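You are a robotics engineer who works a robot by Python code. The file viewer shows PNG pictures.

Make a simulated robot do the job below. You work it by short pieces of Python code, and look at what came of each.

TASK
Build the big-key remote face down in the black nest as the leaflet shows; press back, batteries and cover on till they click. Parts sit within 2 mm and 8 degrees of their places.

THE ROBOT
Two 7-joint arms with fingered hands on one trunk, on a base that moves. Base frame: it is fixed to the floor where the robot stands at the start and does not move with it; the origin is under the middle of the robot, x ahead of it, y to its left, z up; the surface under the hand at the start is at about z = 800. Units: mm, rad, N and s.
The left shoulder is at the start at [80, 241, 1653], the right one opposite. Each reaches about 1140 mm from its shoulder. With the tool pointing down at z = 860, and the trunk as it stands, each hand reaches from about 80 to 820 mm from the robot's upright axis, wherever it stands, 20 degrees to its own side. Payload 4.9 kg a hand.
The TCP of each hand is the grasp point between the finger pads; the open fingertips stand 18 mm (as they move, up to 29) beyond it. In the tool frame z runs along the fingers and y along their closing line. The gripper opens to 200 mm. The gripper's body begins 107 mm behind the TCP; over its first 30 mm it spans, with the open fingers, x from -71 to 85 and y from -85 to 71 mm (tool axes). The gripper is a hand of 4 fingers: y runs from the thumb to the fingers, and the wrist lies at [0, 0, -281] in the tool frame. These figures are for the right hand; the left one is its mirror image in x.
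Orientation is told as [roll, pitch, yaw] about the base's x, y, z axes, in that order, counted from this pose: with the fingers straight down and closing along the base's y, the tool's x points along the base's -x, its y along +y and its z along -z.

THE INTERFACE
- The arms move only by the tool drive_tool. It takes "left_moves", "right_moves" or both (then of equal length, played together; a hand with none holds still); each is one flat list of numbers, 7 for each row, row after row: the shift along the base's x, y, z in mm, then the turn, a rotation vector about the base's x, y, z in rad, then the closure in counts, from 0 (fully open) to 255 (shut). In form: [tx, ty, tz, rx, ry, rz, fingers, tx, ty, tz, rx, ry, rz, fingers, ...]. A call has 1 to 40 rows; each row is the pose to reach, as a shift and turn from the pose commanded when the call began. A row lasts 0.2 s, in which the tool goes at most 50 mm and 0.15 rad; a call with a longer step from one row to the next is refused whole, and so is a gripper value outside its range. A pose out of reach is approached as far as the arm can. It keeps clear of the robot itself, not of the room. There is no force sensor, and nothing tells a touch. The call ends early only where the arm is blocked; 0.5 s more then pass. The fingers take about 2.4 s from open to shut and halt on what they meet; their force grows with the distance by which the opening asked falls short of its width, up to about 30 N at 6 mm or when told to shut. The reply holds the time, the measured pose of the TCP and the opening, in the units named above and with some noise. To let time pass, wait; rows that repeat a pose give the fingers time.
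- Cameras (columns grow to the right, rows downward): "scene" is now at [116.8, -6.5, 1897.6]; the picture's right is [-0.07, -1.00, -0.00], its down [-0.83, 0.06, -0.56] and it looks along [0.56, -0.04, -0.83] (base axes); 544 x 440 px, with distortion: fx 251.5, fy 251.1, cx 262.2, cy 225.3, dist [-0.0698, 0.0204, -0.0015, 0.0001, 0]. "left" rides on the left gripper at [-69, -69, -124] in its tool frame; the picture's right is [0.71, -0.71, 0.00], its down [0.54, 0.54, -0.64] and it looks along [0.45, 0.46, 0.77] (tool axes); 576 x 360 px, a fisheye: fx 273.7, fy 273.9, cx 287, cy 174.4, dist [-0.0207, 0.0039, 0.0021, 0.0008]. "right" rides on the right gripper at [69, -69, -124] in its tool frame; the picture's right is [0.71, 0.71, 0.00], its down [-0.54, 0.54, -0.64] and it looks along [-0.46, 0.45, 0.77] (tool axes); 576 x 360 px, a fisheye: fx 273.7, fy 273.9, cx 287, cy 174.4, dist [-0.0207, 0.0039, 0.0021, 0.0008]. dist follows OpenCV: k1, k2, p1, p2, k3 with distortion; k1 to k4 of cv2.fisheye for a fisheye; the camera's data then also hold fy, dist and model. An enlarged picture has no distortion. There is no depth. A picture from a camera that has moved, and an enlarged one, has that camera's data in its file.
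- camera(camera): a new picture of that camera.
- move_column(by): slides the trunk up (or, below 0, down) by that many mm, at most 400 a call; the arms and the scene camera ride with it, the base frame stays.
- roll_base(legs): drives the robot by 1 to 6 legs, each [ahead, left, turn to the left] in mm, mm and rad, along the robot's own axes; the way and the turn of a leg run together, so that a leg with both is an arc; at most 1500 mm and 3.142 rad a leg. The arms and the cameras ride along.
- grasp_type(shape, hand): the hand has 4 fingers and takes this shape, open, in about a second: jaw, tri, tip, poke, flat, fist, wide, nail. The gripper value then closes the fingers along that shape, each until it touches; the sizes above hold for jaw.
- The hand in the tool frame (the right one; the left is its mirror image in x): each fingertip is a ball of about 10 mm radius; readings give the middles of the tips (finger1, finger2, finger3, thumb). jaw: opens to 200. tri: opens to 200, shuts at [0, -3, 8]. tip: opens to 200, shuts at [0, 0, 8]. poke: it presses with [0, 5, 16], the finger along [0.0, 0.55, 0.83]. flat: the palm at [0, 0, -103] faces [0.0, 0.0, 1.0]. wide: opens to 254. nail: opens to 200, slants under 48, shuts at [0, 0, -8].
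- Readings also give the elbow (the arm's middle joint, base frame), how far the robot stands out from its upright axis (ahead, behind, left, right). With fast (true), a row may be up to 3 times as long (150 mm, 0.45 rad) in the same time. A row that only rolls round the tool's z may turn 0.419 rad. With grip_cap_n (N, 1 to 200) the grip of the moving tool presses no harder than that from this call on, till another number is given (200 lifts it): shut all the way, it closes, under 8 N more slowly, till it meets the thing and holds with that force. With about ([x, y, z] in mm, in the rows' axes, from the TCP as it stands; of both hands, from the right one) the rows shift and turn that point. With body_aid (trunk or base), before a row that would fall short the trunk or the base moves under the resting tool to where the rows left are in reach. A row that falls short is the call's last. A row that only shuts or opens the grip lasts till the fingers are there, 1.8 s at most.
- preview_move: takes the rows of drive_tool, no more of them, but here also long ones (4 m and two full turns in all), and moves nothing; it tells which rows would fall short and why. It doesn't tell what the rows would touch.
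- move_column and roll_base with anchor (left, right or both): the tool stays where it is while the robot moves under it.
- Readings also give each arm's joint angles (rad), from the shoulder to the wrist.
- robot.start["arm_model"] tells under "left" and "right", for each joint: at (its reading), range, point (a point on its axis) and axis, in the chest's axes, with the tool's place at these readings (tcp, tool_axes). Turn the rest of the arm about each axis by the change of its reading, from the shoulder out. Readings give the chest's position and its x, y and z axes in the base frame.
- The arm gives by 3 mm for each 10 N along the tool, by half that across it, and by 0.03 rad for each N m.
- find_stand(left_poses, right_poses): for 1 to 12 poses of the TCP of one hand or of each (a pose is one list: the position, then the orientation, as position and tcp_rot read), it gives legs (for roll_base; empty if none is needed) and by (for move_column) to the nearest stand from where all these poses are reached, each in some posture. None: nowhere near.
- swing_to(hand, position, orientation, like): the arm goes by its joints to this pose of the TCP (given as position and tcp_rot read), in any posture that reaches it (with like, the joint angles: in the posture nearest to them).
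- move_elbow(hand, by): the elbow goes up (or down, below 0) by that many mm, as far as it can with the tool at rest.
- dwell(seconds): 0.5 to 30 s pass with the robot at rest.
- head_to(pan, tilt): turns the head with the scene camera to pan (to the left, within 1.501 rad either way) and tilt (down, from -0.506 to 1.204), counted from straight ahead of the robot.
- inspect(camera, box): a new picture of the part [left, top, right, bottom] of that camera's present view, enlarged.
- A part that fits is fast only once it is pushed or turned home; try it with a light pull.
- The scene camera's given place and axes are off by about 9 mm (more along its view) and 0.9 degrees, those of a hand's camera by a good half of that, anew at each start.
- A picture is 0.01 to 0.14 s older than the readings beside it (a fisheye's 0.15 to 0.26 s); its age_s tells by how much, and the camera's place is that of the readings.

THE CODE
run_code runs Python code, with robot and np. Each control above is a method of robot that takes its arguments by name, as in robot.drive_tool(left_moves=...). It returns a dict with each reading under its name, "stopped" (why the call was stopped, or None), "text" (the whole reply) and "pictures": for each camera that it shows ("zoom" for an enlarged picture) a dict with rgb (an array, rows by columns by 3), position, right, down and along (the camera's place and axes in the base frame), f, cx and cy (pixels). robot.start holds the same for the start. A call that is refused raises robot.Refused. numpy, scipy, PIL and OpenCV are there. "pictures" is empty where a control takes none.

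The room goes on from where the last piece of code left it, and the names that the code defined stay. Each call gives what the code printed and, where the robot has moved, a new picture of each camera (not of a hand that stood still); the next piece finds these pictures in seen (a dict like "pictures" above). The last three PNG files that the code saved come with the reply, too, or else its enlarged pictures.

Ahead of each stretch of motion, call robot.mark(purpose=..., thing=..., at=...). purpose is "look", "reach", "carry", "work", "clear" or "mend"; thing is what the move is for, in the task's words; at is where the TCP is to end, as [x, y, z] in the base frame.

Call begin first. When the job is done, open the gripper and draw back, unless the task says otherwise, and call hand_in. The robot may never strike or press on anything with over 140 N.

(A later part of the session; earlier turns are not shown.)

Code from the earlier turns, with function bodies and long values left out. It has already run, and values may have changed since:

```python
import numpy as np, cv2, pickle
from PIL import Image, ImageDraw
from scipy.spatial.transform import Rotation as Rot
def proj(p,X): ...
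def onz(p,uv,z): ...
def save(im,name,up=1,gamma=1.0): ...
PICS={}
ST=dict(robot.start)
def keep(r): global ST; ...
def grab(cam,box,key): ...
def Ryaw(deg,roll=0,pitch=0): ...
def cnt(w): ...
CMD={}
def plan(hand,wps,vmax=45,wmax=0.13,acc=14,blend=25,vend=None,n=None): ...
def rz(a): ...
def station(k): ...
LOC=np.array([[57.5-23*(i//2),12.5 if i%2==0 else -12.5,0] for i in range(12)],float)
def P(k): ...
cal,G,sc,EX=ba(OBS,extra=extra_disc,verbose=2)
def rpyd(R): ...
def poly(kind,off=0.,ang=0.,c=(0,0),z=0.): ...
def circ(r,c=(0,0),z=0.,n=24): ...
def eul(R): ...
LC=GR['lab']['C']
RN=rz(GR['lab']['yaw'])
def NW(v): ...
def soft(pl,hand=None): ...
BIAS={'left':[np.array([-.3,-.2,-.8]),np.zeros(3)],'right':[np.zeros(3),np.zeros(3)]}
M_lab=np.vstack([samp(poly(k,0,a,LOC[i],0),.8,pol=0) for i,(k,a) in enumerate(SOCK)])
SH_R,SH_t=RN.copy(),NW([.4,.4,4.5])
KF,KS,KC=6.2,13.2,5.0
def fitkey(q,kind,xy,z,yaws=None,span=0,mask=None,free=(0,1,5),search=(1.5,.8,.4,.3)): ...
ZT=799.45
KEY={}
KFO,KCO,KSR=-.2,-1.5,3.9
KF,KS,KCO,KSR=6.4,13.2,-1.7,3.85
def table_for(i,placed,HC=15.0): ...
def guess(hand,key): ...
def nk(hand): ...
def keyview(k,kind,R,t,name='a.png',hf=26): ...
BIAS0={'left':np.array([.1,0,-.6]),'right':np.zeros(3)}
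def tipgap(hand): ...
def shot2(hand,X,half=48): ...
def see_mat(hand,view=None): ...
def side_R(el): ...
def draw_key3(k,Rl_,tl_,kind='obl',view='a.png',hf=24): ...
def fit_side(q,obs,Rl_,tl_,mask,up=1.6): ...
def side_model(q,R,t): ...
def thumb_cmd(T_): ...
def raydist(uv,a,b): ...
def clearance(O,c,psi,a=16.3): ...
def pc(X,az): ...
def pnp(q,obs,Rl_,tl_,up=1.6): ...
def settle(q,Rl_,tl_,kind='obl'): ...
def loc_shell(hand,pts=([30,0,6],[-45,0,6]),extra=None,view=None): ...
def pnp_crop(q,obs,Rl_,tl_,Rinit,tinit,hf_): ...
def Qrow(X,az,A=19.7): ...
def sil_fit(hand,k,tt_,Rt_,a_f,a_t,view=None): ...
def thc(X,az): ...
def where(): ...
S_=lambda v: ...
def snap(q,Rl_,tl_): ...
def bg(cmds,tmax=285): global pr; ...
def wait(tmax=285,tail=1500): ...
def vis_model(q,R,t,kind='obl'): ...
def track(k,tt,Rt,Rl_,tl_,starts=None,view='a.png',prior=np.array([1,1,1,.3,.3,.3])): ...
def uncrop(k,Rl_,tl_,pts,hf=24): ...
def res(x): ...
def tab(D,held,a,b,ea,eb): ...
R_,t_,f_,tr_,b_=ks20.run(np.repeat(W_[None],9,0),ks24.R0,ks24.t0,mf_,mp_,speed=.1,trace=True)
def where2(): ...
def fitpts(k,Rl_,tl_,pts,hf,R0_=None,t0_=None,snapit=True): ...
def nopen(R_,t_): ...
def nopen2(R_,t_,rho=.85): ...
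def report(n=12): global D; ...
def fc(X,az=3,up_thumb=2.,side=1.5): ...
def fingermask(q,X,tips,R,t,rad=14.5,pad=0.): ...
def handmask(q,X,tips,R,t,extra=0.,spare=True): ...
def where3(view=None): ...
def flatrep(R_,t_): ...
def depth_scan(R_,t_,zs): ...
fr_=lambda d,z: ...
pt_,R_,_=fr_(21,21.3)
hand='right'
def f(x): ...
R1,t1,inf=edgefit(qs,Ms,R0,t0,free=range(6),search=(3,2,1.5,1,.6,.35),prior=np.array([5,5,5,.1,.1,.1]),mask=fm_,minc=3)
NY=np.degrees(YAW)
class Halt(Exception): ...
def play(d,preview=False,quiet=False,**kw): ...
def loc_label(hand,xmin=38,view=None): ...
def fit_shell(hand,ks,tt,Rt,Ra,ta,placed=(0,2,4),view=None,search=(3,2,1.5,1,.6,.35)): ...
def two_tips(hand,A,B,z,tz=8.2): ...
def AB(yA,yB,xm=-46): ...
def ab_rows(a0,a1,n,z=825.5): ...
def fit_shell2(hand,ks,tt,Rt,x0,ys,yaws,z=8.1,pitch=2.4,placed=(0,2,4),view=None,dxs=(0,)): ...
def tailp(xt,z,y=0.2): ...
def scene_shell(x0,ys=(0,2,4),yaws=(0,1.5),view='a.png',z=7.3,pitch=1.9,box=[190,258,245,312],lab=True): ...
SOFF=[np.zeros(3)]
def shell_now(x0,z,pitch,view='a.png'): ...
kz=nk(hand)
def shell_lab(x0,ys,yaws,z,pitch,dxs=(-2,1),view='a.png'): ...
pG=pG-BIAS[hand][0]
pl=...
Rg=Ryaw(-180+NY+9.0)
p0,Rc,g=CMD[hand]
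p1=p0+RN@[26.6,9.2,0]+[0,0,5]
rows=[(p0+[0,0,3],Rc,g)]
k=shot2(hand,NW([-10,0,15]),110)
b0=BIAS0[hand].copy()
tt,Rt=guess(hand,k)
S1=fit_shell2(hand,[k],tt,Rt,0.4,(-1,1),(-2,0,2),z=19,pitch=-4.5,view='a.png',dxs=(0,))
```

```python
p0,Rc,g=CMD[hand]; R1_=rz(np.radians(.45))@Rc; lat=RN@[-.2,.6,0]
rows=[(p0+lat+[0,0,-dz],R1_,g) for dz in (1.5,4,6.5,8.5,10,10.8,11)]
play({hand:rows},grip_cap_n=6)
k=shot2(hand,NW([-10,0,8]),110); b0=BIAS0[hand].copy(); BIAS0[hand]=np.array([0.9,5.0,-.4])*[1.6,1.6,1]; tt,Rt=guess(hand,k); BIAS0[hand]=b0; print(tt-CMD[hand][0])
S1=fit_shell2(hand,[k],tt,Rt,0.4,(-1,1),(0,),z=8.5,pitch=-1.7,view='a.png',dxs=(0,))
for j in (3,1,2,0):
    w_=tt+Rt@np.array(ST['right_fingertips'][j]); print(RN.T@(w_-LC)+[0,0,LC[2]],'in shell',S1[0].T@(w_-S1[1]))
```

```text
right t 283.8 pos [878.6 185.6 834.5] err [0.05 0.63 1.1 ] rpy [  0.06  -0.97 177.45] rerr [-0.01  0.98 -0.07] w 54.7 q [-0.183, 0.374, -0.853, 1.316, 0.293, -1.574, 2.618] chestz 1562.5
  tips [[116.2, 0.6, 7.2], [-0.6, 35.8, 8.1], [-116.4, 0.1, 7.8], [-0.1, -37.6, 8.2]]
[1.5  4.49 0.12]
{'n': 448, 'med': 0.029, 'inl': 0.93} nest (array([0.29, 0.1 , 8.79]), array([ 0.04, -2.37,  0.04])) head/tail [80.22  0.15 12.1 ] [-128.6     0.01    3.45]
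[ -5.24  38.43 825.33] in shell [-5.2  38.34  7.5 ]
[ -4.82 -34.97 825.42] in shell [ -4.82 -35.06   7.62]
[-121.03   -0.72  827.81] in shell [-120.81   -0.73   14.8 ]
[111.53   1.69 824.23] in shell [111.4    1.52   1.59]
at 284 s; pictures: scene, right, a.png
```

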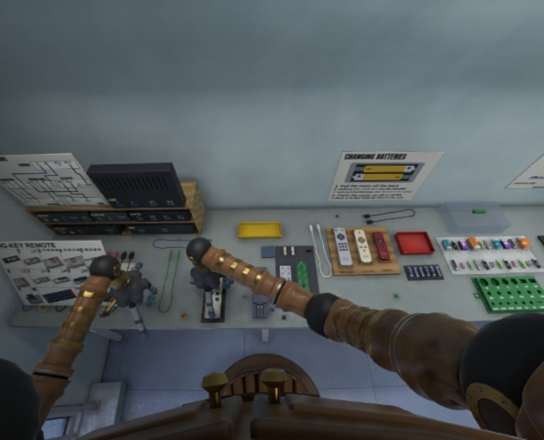

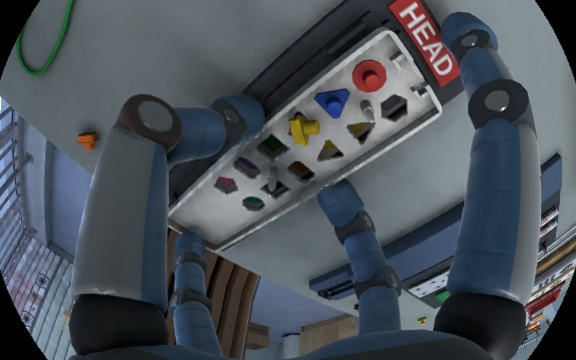

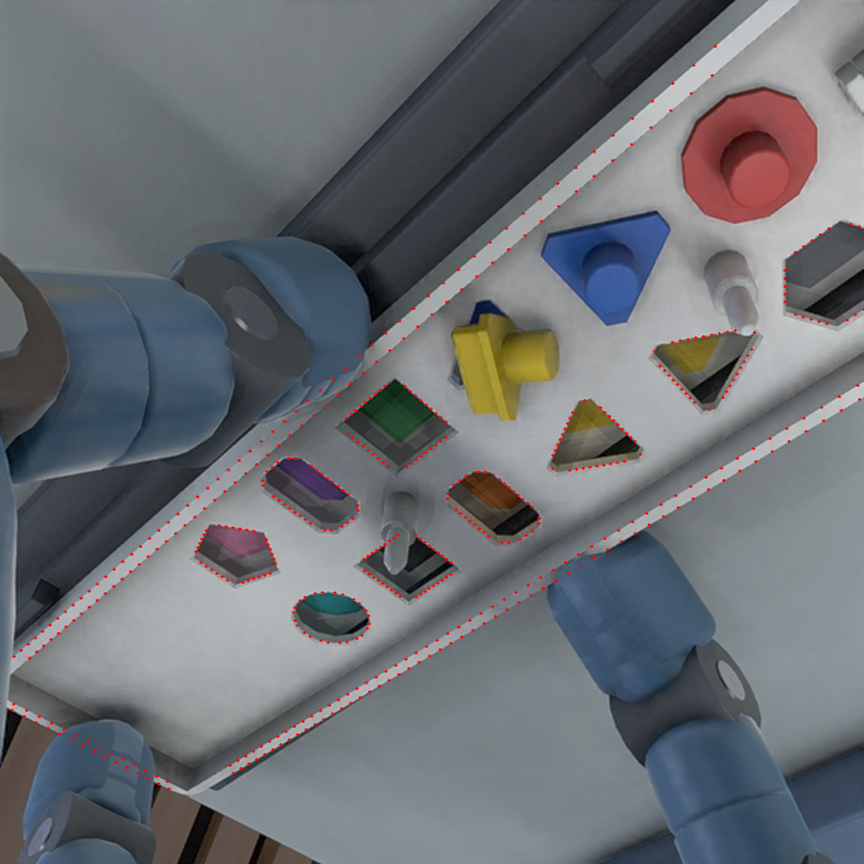

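```python
p0,Rc,g=CMD[hand]; R1_=Rot.from_rotvec(RN@[0,np.radians(1.8),0]).as_matrix()@Rc; p1=p0+RN@[.5,0,.5]
robot.mark(purpose='clear',thing='front shell',at=[float(v) for v in p1+[0,0,30]])
play({hand:[(p1,R1_,g),(p1,R1_,g),(p1,R1_,cnt(66))]},grip_cap_n=6,quiet=True)
play({hand:[(p1+[0,0,dz],R1_ if dz<10 else Rc,cnt(66)) for dz in (3,12,24,31,33,33.3)]},grip_cap_n=200)
k=shot2(hand,NW([-10,0,8]),110); b0=BIAS0[hand].copy(); BIAS0[hand]=np.array([0.9,5.0,-.4])*[1.6,1.6,1]; tt,Rt=guess(hand,k); BIAS0[hand]=b0; print(tt-CMD[hand][0])
S1=fit_shell2(hand,[k],tt,Rt,0.4,(-1,1),(0,),z=4.5,pitch=0,view='a.png',dxs=(0,))
z_=robot.inspect(camera='right',box=[260,60,380,180]); save(z_['pictures']['zoom']['rgb'],'b.png',up=1.8)
```

```text
right t 287.0 pos [879.2 187.6 868.5] err [0.16 2.66 1.3 ] rpy [  0.06  -0.11 177.45] rerr [-0.05  0.12 -0.07] w 65.2 q [-0.178, 0.368, -0.846, 1.405, 0.272, -1.649, 2.628] chestz 1562.4
  tips [[145.9, 0.1, -12.8], [-0.1, 42.2, 8.0], [-145.8, 0.2, -13.1], [-0.9, -43.9, 7.8]]
[ 1.12  5.37 -0.21]
{'n': 528, 'med': 0.043, 'inl': 0.91} nest (array([ 0.3 , -0.92,  6.12]), array([-0.1 , -0.07,  0.23])) head/tail [80.3  -0.6   6.23] [-128.7    -1.45    5.96]
at 287 s; pictures: scene, right, a.png, b.png
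```

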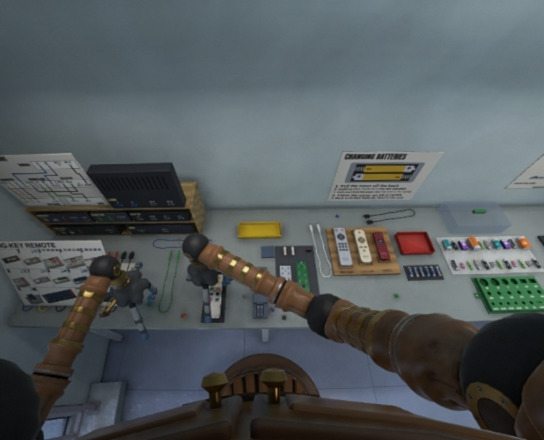

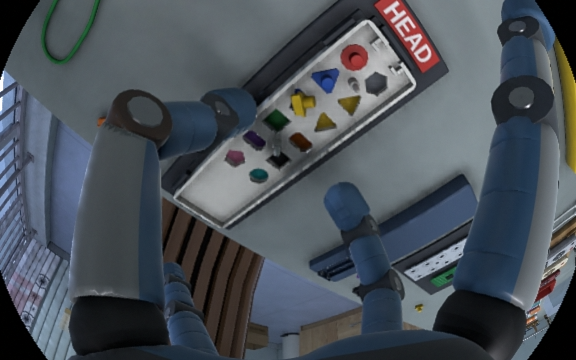

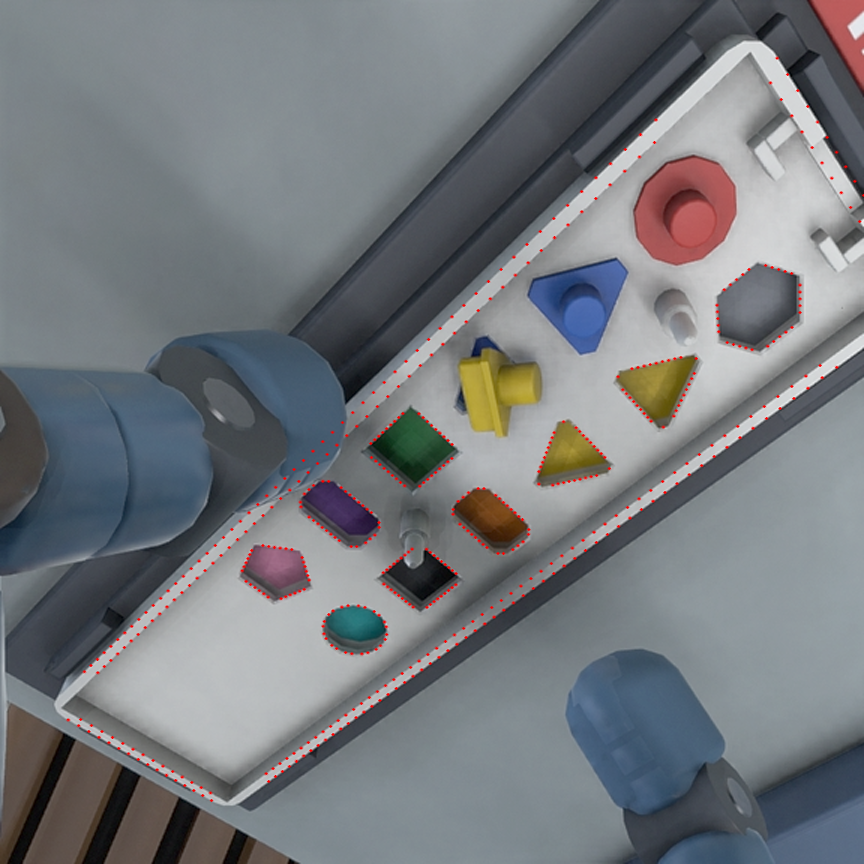

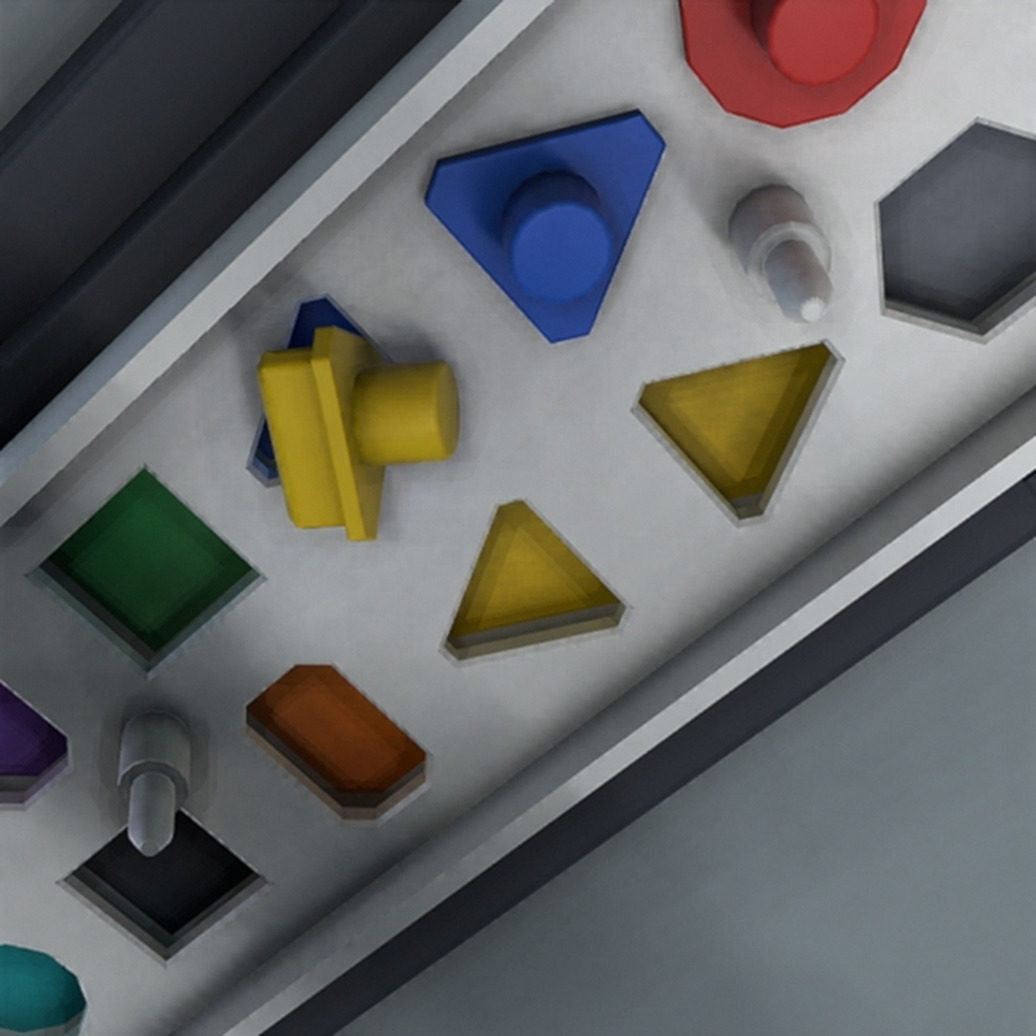

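```python
print(KFO,KCO,KF,KC,KS,KSR); print(poly('tri',KCO)); print(poly('tri',KFO)); print(poly('tri',-1.1)); print(poly('obl',KCO)); print(poly('obl',KFO))
PLACED=[0,2,4]; tt,Rt=loc_shell(hand,pts=([30,0,6],[-45,0,6])); PLACED=[0,2]
```

```text
-0.2 -1.7 6.4 5.0 13.2 3.85
[[ 8.3   0.81  0.  ]
 [-3.45  7.59  0.  ]
 [-4.85  6.78  0.  ]
 [-4.85 -6.78  0.  ]
 [-3.45 -7.59  0.  ]
 [ 8.3  -0.81  0.  ]]
[[ 9.8   1.67  0.  ]
 [-3.45  9.32  0.  ]
 [-6.35  7.65  0.  ]
 [-6.35 -7.65  0.  ]
 [-3.45 -9.32  0.  ]
 [ 9.8  -1.67  0.  ]]
[[ 8.9   1.15  0.  ]
 [-3.45  8.28  0.  ]
 [-5.45  7.13  0.  ]
 [-5.45 -7.13  0.  ]
 [-3.45 -8.28  0.  ]
 [ 8.9  -1.15  0.  ]]
[[ 4.85  6.49  0.  ]
 [ 2.84  8.5   0.  ]
 [-2.84  8.5   0.  ]
 [-4.85  6.49  0.  ]
 [-4.85 -6.49  0.  ]
 [-2.84 -8.5   0.  ]
 [ 2.84 -8.5   0.  ]
 [ 4.85 -6.49  0.  ]]
[[  6.35   7.11   0.  ]
 [  3.46  10.     0.  ]
 [ -3.46  10.     0.  ]
 [ -6.35   7.11   0.  ]
 [ -6.35  -7.11   0.  ]
 [ -3.46 -10.     0.  ]
 [  3.46 -10.     0.  ]
 [  6.35  -7.11   0.  ]]
shell seen off by [-0.04 -0.58  1.62] [-0.07 -0.06  0.23] {'n': 787, 'med': 0.035, 'inl': 0.96}
bias [ 1.34  6.67 -1.86] [-0.04  0.16 -0.27]
at 287 s; pictures: 935_zoom.png, 936_zoom.png
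```

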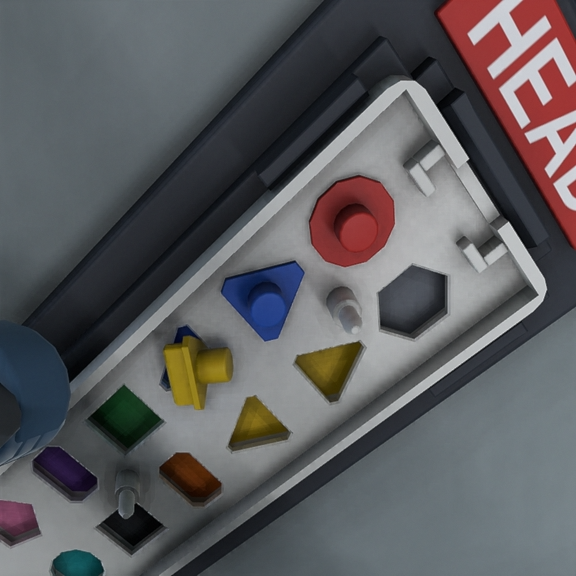

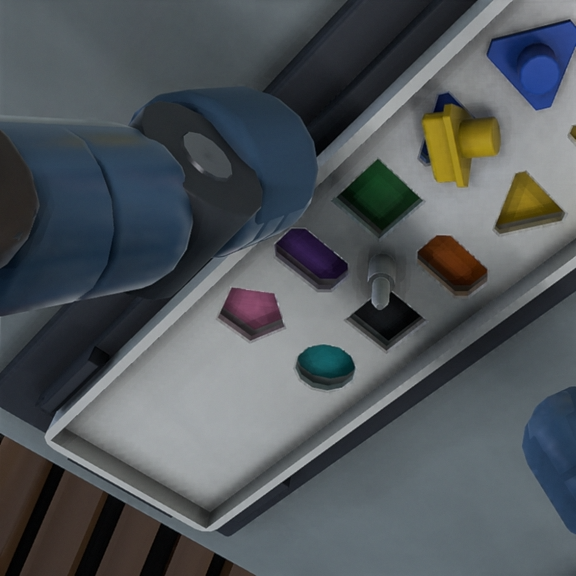

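```python
qz=P(kz); k=nk(hand); grab(hand,[320,0,460,130],k); q=P(k)
# nest edges as seen in the label-located picture kz (px at 2x), heights: rail top 4.5
def npt(uv_,z_): return RN.T@(onz(qz,np.array(uv_)/2.,LC[2]+z_)[0]-LC)
segs=[(npt((505,35),4.5),npt((583,147),4.5)),(npt((413,133),4.5),npt((490,57),4.5)),(npt((651,90),4.5),npt((700,165),4.5)),(npt((928,648),4.5),npt((973,717),4.5)),(npt((973,717),4.5),npt((890,778),4.5))]
print(np.round(np.array(segs),1))
im=np.array(Image.fromarray(PICS[k]['rgb']).resize((1152,1152*PICS[k]['rgb'].shape[0]//PICS[k]['rgb'].shape[1]),Image.LANCZOS)); sc_=1152/PICS[k]['rgb'].shape[1]; im=(255*(im/255.)**.6).astype(np.uint8)
for a_,b_ in segs:
    for u_,v_ in proj(q,np.array([NW(a_+(b_-a_)*f_) for f_ in np.linspace(0,1,8)]))*sc_: cv2.circle(im,(int(u_),int(v_)),1,(255,255,0),-1)
for u_,v_ in proj(q,np.array([NW(p_) for p_ in M_lab[::2,:3]]))*sc_: cv2.circle(im,(int(u_),int(v_)),1,(0,255,255),-1)
save(im,'a.png')
b_save=[b.copy() for b in BIAS[hand]]; ex_save=EX[station(k)].copy()
see_mat(hand,view='b.png'); BIAS[hand]=b_save; EX[station(k)]=ex_save
```

```text
[[[ 80.3  34.    4.5]
  [ 80.3  24.9   4.5]]

 [[ 72.7  33.7   4.5]
  [ 78.9  33.7   4.5]]

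 [[ 85.3  24.6   4.5]
  [ 85.3  18.4   4.5]]

 [[ 80.2 -24.8   4.5]
  [ 80.  -32.9   4.5]]

 [[ 80.  -32.9   4.5]
  [ 72.6 -33.3   4.5]]]
mat seen off by [-4.8   0.1  -1.95] [0.   0.01 0.05] {'n': 24, 'med': 0.066, 'inl': 0.67}
bias [5.44 1.28 1.94] [-0.12  0.1  -0.1 ]
at 287 s; pictures: a.png, b.png
```

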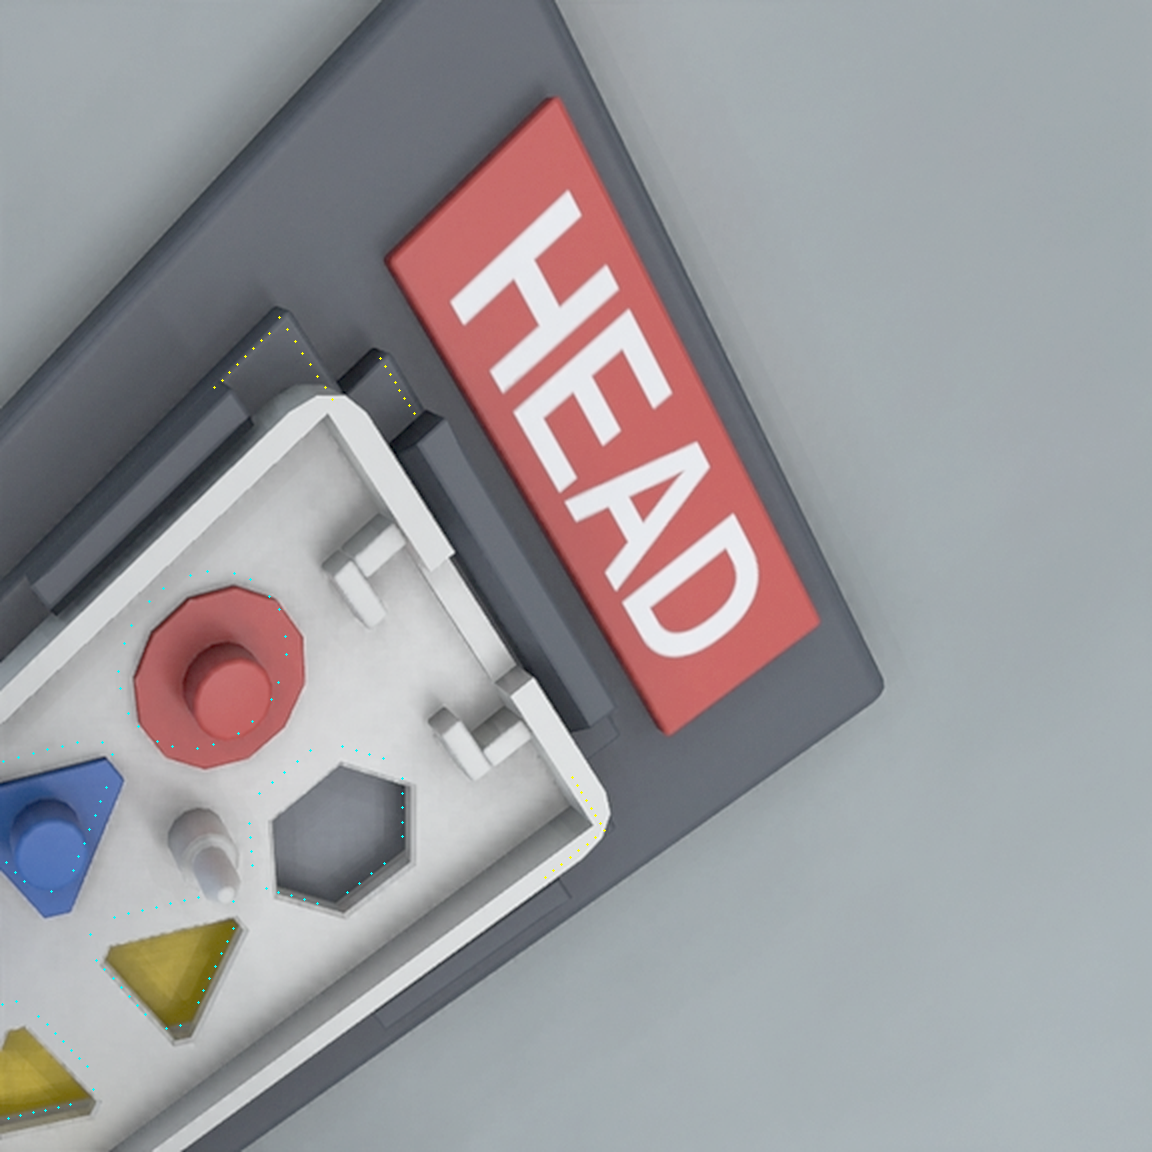

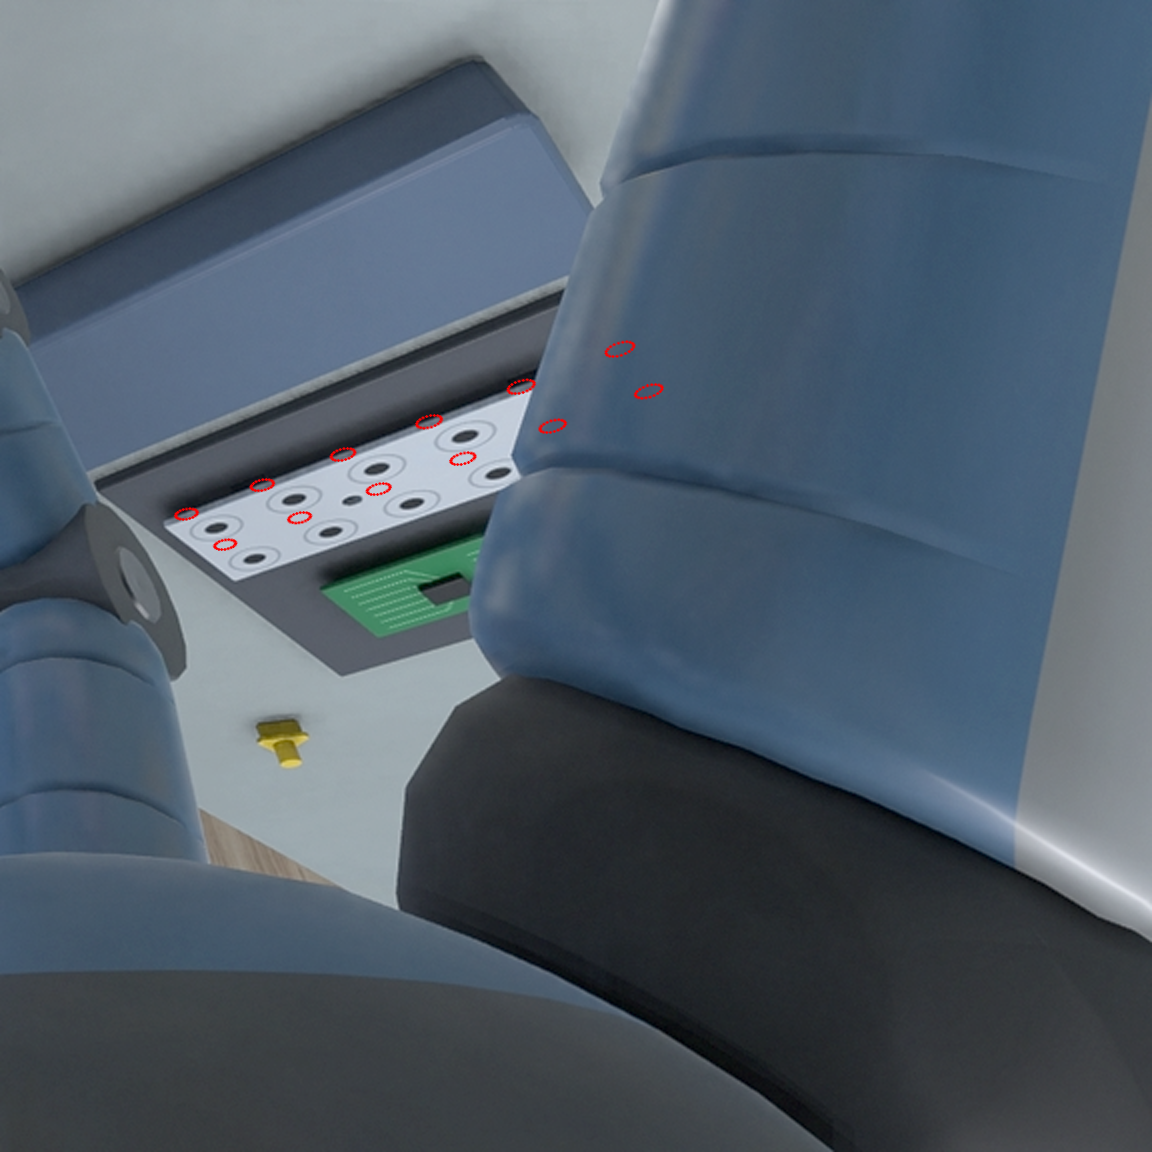

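```python
k=shot2(hand,SH_t+SH_R@(LOC[4]+[0,0,7]),24); ky_=k
im=np.array(Image.fromarray(PICS[k]['rgb']).resize((1152,1152),Image.LANCZOS)); im=(255*(im/255.)**.7).astype(np.uint8)
for v in range(0,1152,100):
    cv2.line(im,(v,0),(v,12),(255,0,0),1); cv2.line(im,(0,v),(12,v),(255,0,0),1)
save(im,'a.png'); print(PICS[k]['rgb'].shape, SH_R.T@(P(k)['position']-SH_t))
z_=robot.inspect(camera='scene',box=[203,282,223,302]); save(z_['pictures']['zoom']['rgb'],'b.png',up=1.5,gamma=.7)
```

```text
(576, 576, 3) [ 59.03  72.4  169.43]
at 287 s; pictures: a.png, b.png
```

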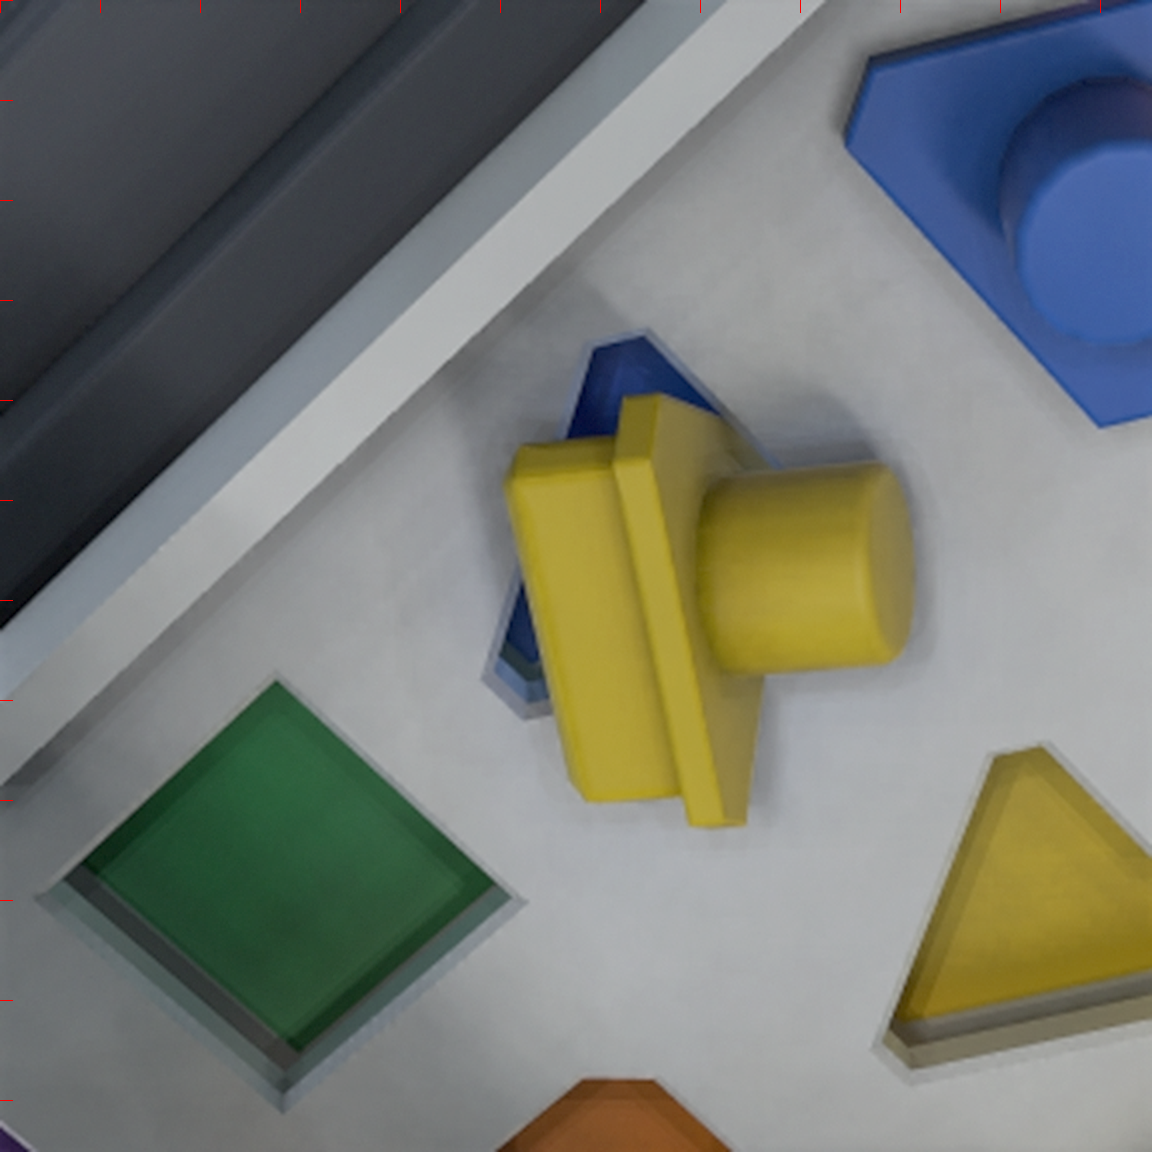

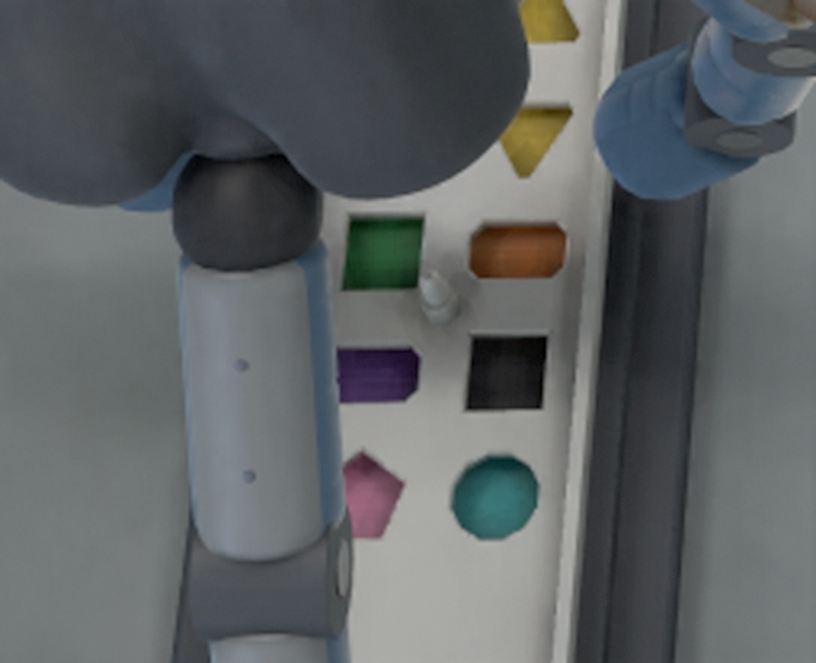

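```python
def Rkey(az,el,roll=0):
    z_=np.array([np.cos(np.radians(el))*np.cos(np.radians(az)),np.cos(np.radians(el))*np.sin(np.radians(az)),np.sin(np.radians(el))]); y_=np.cross(z_,[0,0,-1.]); y_/=np.linalg.norm(y_)
    return np.c_[np.cross(y_,z_),y_,z_]@rz(np.radians(roll))
ob_=[((-6.35,7.65,5.),(613,462)),((-6.35,7.65,6.4),(655,458)),((-3.45,9.32,5.),(623,396)),((-3.45,9.32,6.4),(663,393)),((-6.35,-7.65,5.),(688,825)),((-6.35,-7.65,6.4),(723,826)),((-3.45,-9.32,6.4),(747,824)),((-4.85,6.78,.6),(517,478)),((-4.85,-6.78,.6),(585,800)),((0,0,13.2),(888,562))]
YR,Yt=pnp(P(ky_),ob_,Rkey(-40,5),LOC[4]+[-3,3,8],up=2)
def keyrep(R_,t_,kind):
    z_=R_[:,2]; print('t',np.round(t_,1),'stem az %.0f el %.0f'%(np.degrees(np.arctan2(z_[1],z_[0])),np.degrees(np.arcsin(z_[2]))),'x axis',np.round(R_[:,0],2),'y axis',np.round(R_[:,1],2))
    for nm,V in (('cap0',poly(kind,KCO,z=0)),('fl5',poly(kind,KFO,z=5)),('fl6.4',poly(kind,KFO,z=6.4))): print(nm,np.round(t_+V@R_.T,1).tolist())
    S_e=t_+circ(3.9,z=13.2)@R_.T; print('stem end centre',np.round(t_+R_@[0,0,13.2],1),'low',np.round(S_e[S_e[:,2].argmin()],1),'high',np.round(S_e[S_e[:,2].argmax()],1))
keyrep(YR,Yt,'tri'); print('hole',np.round(poly('tri',-1.1,180,LOC[4]),1).tolist()); draw_key3(ky_,YR,Yt,'tri',hf=20)
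```

```text
[ 3.  3. -4.  3.  2. -4. -3. -5.  0.  2. -1. -2. -3.  3.  3.  3.  3. -2. -1. -1.]
t [ 8.6 15.3  5.8] stem az -32 el 14 x axis [ 0.19 -0.16 -0.97] y axis [ 0.53  0.85 -0.04]
cap0 [[10.6, 14.6, -2.2], [12.0, 22.3, 8.9], [11.3, 21.8, 10.3], [4.1, 10.4, 10.8], [3.9, 9.4, 9.5], [9.7, 13.3, -2.2]]
fl5 [[15.5, 12.6, -2.5], [17.0, 21.2, 10.1], [15.6, 20.3, 12.9], [7.5, 7.3, 13.5], [7.1, 5.4, 10.8], [13.7, 9.8, -2.4]]
fl6.4 [[16.6, 11.9, -2.1], [18.2, 20.5, 10.4], [16.7, 19.6, 13.3], [8.6, 6.6, 13.9], [8.3, 4.7, 11.1], [14.8, 9.0, -2.0]]
stem end centre [19.5  8.6  9.1] low [20.2  8.   5.3] high [18.8  9.2 12.9]
hole [[2.6, 11.3, 0.0], [15.0, 4.2, 0.0], [16.9, 5.4, 0.0], [17.0, 19.6, 0.0], [15.0, 20.8, 0.0], [2.6, 13.7, 0.0]]
at 287 s; pictures: a.png
```

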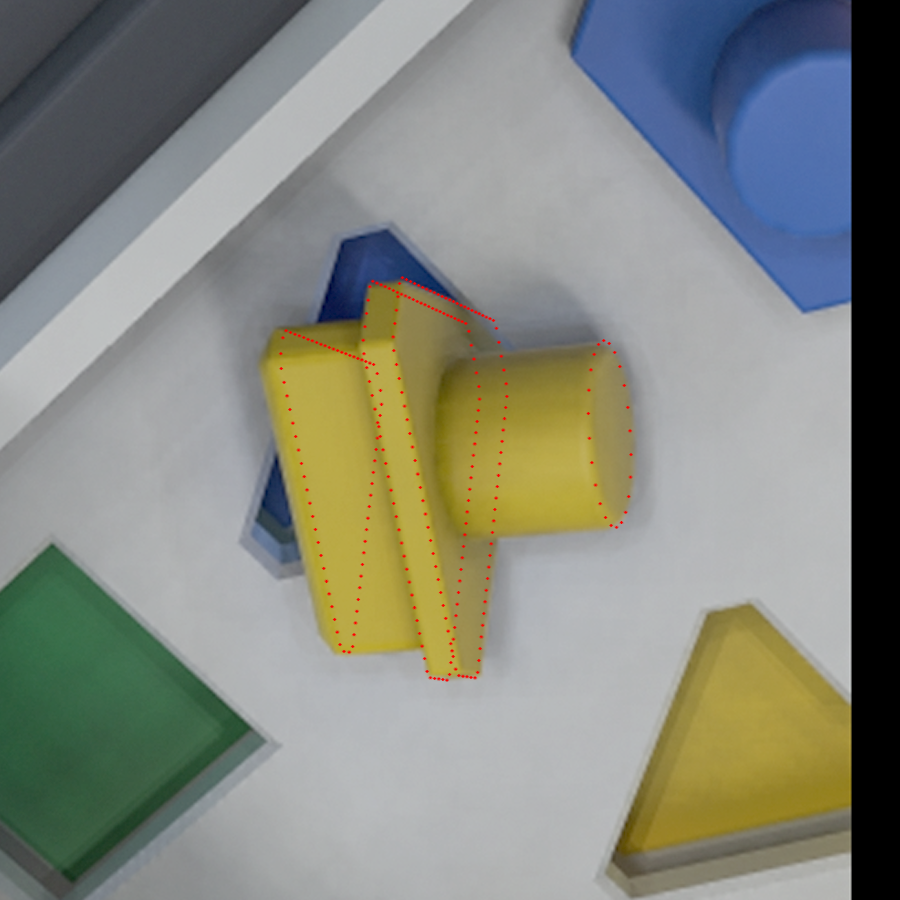

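```python
cands=[k_ for k_ in list(PICS)[-40:] if PICS[k_]['cam']=='right']
for k_ in cands:
    q=P(k_); uv_=proj(q,np.array([[830,105,803.],[765,320,803.]])); H_,W_=q['rgb'].shape[:2]
    ins=[(0<u_<W_ and 0<v_<H_) for u_,v_ in uv_]
    if any(ins): print(k_,ins,np.round(uv_).tolist(),np.round(q['position']),round(q['f']))
k=nk('scene'); grab('scene',[228,286,250,308],k); q=P(k)
R_,t_,inf=fitkey(q,'hex',np.array([830,105,ZT]),ZT,yaws=None,span=9); print(t_-SOFF[0],eul(R_),inf); keyview(k,'hex',R_,t_,'a.png',22)
k=nk('scene'); grab('scene',[170,303,196,326],k); print(onz(P(k),np.array([268,218.]),805)-SOFF[0]); save(PICS[k]['rgb'],'b.png')
```

```text
r346 [np.True_, np.False_] [[60.0, 483.0], [-209.0, -727.0]] [821. 272. 997.] 804
r347 [np.True_, np.False_] [[527.0, 554.0], [330.0, -333.0]] [821. 272. 997.] 589
r351 [np.True_, np.False_] [[276.0, 474.0], [-301.0, -98.0]] [870. 289. 961.] 601
r353 [np.True_, np.False_] [[221.0, 468.0], [-323.0, -403.0]] [850. 284. 951.] 610
r355 [np.True_, np.False_] [[218.0, 465.0], [-265.0, -420.0]] [844. 288. 951.] 613
r357 [np.True_, np.False_] [[216.0, 465.0], [-268.0, -434.0]] [844. 288. 952.] 613
r360 [np.True_, np.False_] [[493.0, 380.0], [-152.0, 169.0]] [945. 255. 960.] 596
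r361 [np.True_, np.False_] [[476.0, 393.0], [-195.0, 180.0]] [946. 256. 952.] 604
r363 [np.True_, np.False_] [[473.0, 396.0], [-199.0, 183.0]] [946. 256. 952.] 605
r365 [np.True_, np.False_] [[454.0, 402.0], [-209.0, 200.0]] [958. 254. 951.] 603
r367 [np.True_, np.False_] [[443.0, 394.0], [-223.0, 191.0]] [958. 254. 951.] 606
r370 [np.True_, np.False_] [[443.0, 402.0], [-216.0, 203.0]] [964. 251. 951.] 600
r372 [np.True_, np.False_] [[443.0, 402.0], [-216.0, 203.0]] [964. 251. 951.] 600
r374 [np.True_, np.False_] [[371.0, 485.0], [-358.0, 117.0]] [909. 255. 953.] 598
r376 [np.True_, np.False_] [[379.0, 475.0], [-329.0, 127.0]] [911. 257. 957.] 598
r377 [np.True_, np.False_] [[385.0, 464.0], [-272.0, 249.0]] [947. 255. 961.] 612
r378 [np.True_, np.False_] [[384.0, 473.0], [-301.0, 247.0]] [949. 256. 950.] 616
r379 [np.True_, np.False_] [[376.0, 485.0], [-201.0, 284.0]] [948. 258. 983.] 590
r381 [np.True_, np.False_] [[520.0, 459.0], [-288.0, 177.0]] [948. 258. 983.] 826
Traceback (most recent call last):
  File "code339", line 7, in <module>
    R_,t_,inf=fitkey(q,'hex',np.array([830,105,ZT]),ZT,yaws=None,span=9); print(t_-SOFF[0],eul(R_),inf); keyview(k,'hex',R_,t_,'a.png',22)
              ~~~~~~^^^^^^^^^^^^^^^^^^^^^^^^^^^^^^^^^^^^^^^^^^^^^^^^^^^^
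TypeError: cannot unpack non-iterable NoneType object
at 287 s; pictures: 941_zoom.png
```

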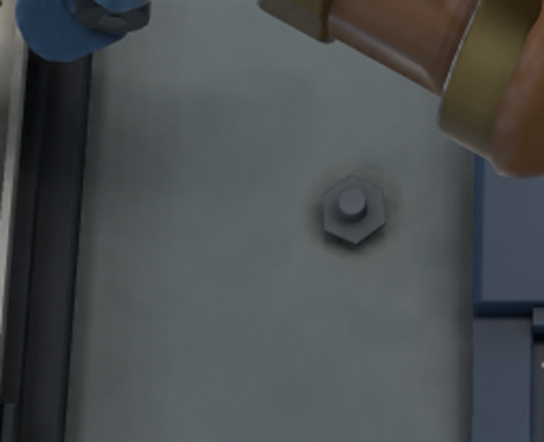

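```python
c0=onz(q,np.array([352,202.]),ZT+13.2)[0]-SOFF[0]; print(c0)
q=P('r357'); R_,t_,inf=fitkey(q,'hex',np.r_[c0[:2],ZT],ZT,yaws=None,span=3); print(t_,eul(R_),inf); keyview('r357','hex',R_,t_,'a.png',22)
KEY['grey'].update(t=t_.copy(),yaw=eul(R_)[2])
k=nk('scene'); grab('scene',[170,303,196,326],k); ko_s=k; print(onz(P(k),np.array([268,218.]),805)-SOFF[0]); save(PICS[k]['rgb'],'b.png')
for i_,pl_ in ((3,[0,2]),(3,[0,2,1]),(1,[0,2,3]),(1,[0,2])): print(i_,pl_,{a:float(b) for a,b in table_for(i_,pl_).items() if b<4})
```

```text
[834.53  69.54 812.65]
[835.32  69.29 799.45] [0.   0.   3.64] {'n': 111, 'med': 0.064, 'inl': 0.83, 'score': 4.69}
[[777.39 313.53 805.  ]]
3 [0, 2] {-135: 3.5, -130: 3.5, -125: 3.0, -120: 2.5, -115: 1.5, -110: 0.5, -105: -1.5, -100: -2.5, -95: -1.5, 45: 3.5, 50: 3.5, 55: 3.0, 60: 2.5, 65: 1.5, 70: 0.5, 75: -1.5, 80: -2.5, 85: -1.5}
3 [0, 2, 1] {-135: 3.5, -130: 3.5, -125: 3.0, -120: 3.0, 45: 3.5, 50: 3.5, 55: 3.0, 60: 3.0}
1 [0, 2, 3] {-55: 3.5, -50: 3.5, -45: 3.5, 125: 3.5, 130: 3.5, 135: 3.5}
1 [0, 2] {-55: 3.5, -50: 3.5, -45: 3.5, 125: 3.5, 130: 3.5, 135: 3.5}
at 287 s; pictures: a.png, b.png
```

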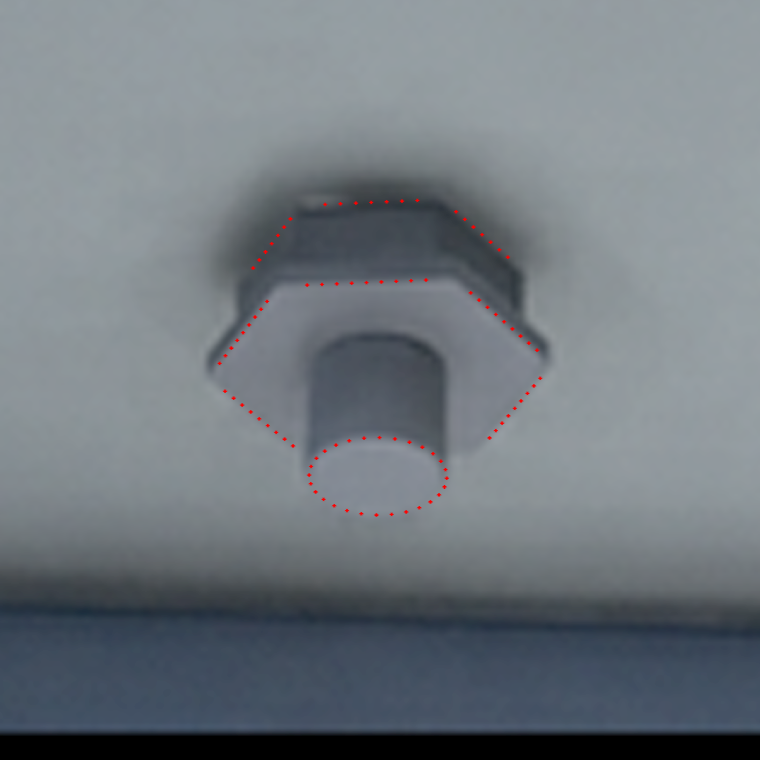

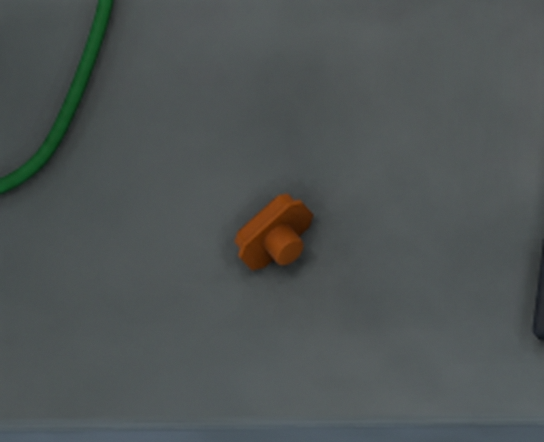

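```python
print(CMD['left'][0],rpyd(CMD['left'][1]),ST['left_position'])
BIAS['left']=[np.array([-2.3,1.2,-.5]),np.zeros(3)]; BIAS['right']=[np.array([0.,5.5,-1.5]),np.zeros(3)]
OK_=np.array([777.,313.,ZT]); RgL=Ryaw(-140)
pl0,Rl0,gl0=CMD['left']; pr0,Rr0,gr0=CMD['right']
pL=np.r_[OK_[:2]+[8,25],892]-BIAS['left'][0]; pR=np.array([840.,45,872])
robot.mark(purpose='mend',thing='orange key',at=[float(v) for v in pL])
plR=soft(plan('right',[(pR,Ryaw(-170),cnt(18))],vmax=34,acc=16),'right')
plL=soft(plan('left',[(pl0+[-4,-8,22],None,gl0),(pL,RgL,gl0)],vmax=26,acc=12,blend=14),'left')
print(len(plL),len(plR)); play({'left':plL,'right':plR},grip_cap_n=200)
r=keep(robot.grasp_type(shape='nail',hand='left')); CMD['left'][2]=0; print(ST['left_fingertips'])
```

```text
[829.78 457.76 855.95] [   0.2     0.15 -165.11] [830.5, 454.0, 852.3]
9 8
left t 289.3 pos [787.2 333.8 890.3] err [-0.1 -3.  -2.2] rpy [   0.23    0.17 -140.15] rerr [-0.07 -0.28 -0.15] w 16.1 q [-0.988, -0.525, 0.803, 2.079, 0.37, -1.682, -0.576] chestz 1564.7
  tips [[-146.1, 0.6, -13.2], [-0.3, 17.5, 7.9], [146.2, 0.1, -13.4], [0.6, -18.7, 8.5]]
right t 289.3 pos [838.2  46.  870.6] err [-1.8  1.  -1.4] rpy [   0.34   -0.34 -170.28] rerr [-0.4   0.28 -0.28] w 17.8 q [0.202, 0.01, -0.843, 1.751, 0.007, -1.763, 2.046] chestz 1564.7
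  tips [[144.6, 0.6, -12.3], [-0.7, 17.9, 7.8], [-145.0, -0.2, -12.2], [-0.1, -19.2, 8.4]]
[[-146.1, 0.6, -13.2], [0.0, 106.4, 8.5], [146.2, 0.1, -13.4], [-0.3, -108.9, 9.3]]
at 290 s; pictures: scene, right, left
```

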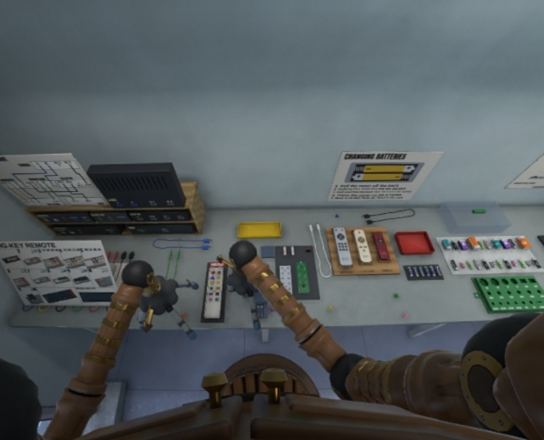

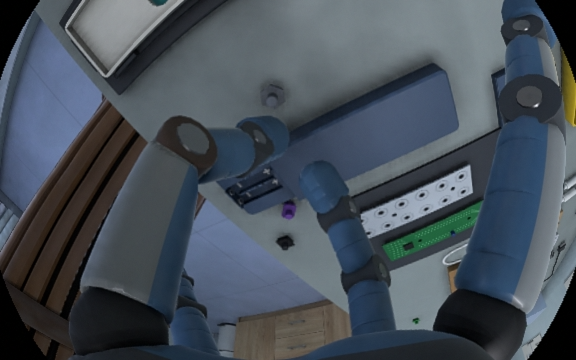

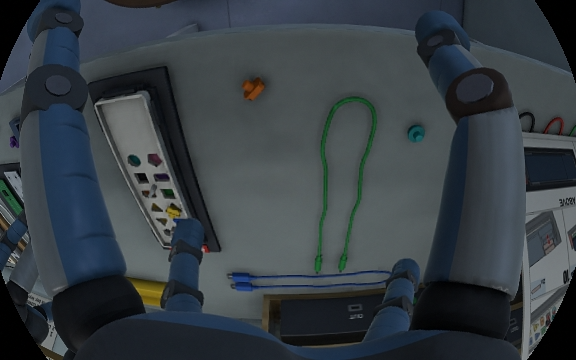

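```python
hand='left'; PLACED=[0,2,4]; tt,Rt=loc_shell(hand,pts=([20,0,6],[-70,0,6])); PLACED=[0,2]
ko=shot2(hand,OK_+[0,0,6],22)
def big(k,name='a.png',g=.7):
    a_=PICS[k]['rgb']; im=np.array(Image.fromarray(a_).resize((a_.shape[1]*2,a_.shape[0]*2),Image.LANCZOS)); im=(255*(im/255.)**g).astype(np.uint8)
    for v in range(0,1152,100): cv2.line(im,(v,0),(v,12),(255,0,0),1); cv2.line(im,(0,v),(12,v),(255,0,0),1)
    save(im,name)
big(ko)
```

```text
shell seen off by [-1.26  0.09  1.34] [-0.14 -0.06  0.26] {'n': 946, 'med': 0.034, 'inl': 0.97}
bias [-0.49 -0.65 -2.34] [ 0.1 -0.2 -0.4]
at 290 s; pictures: a.png
```

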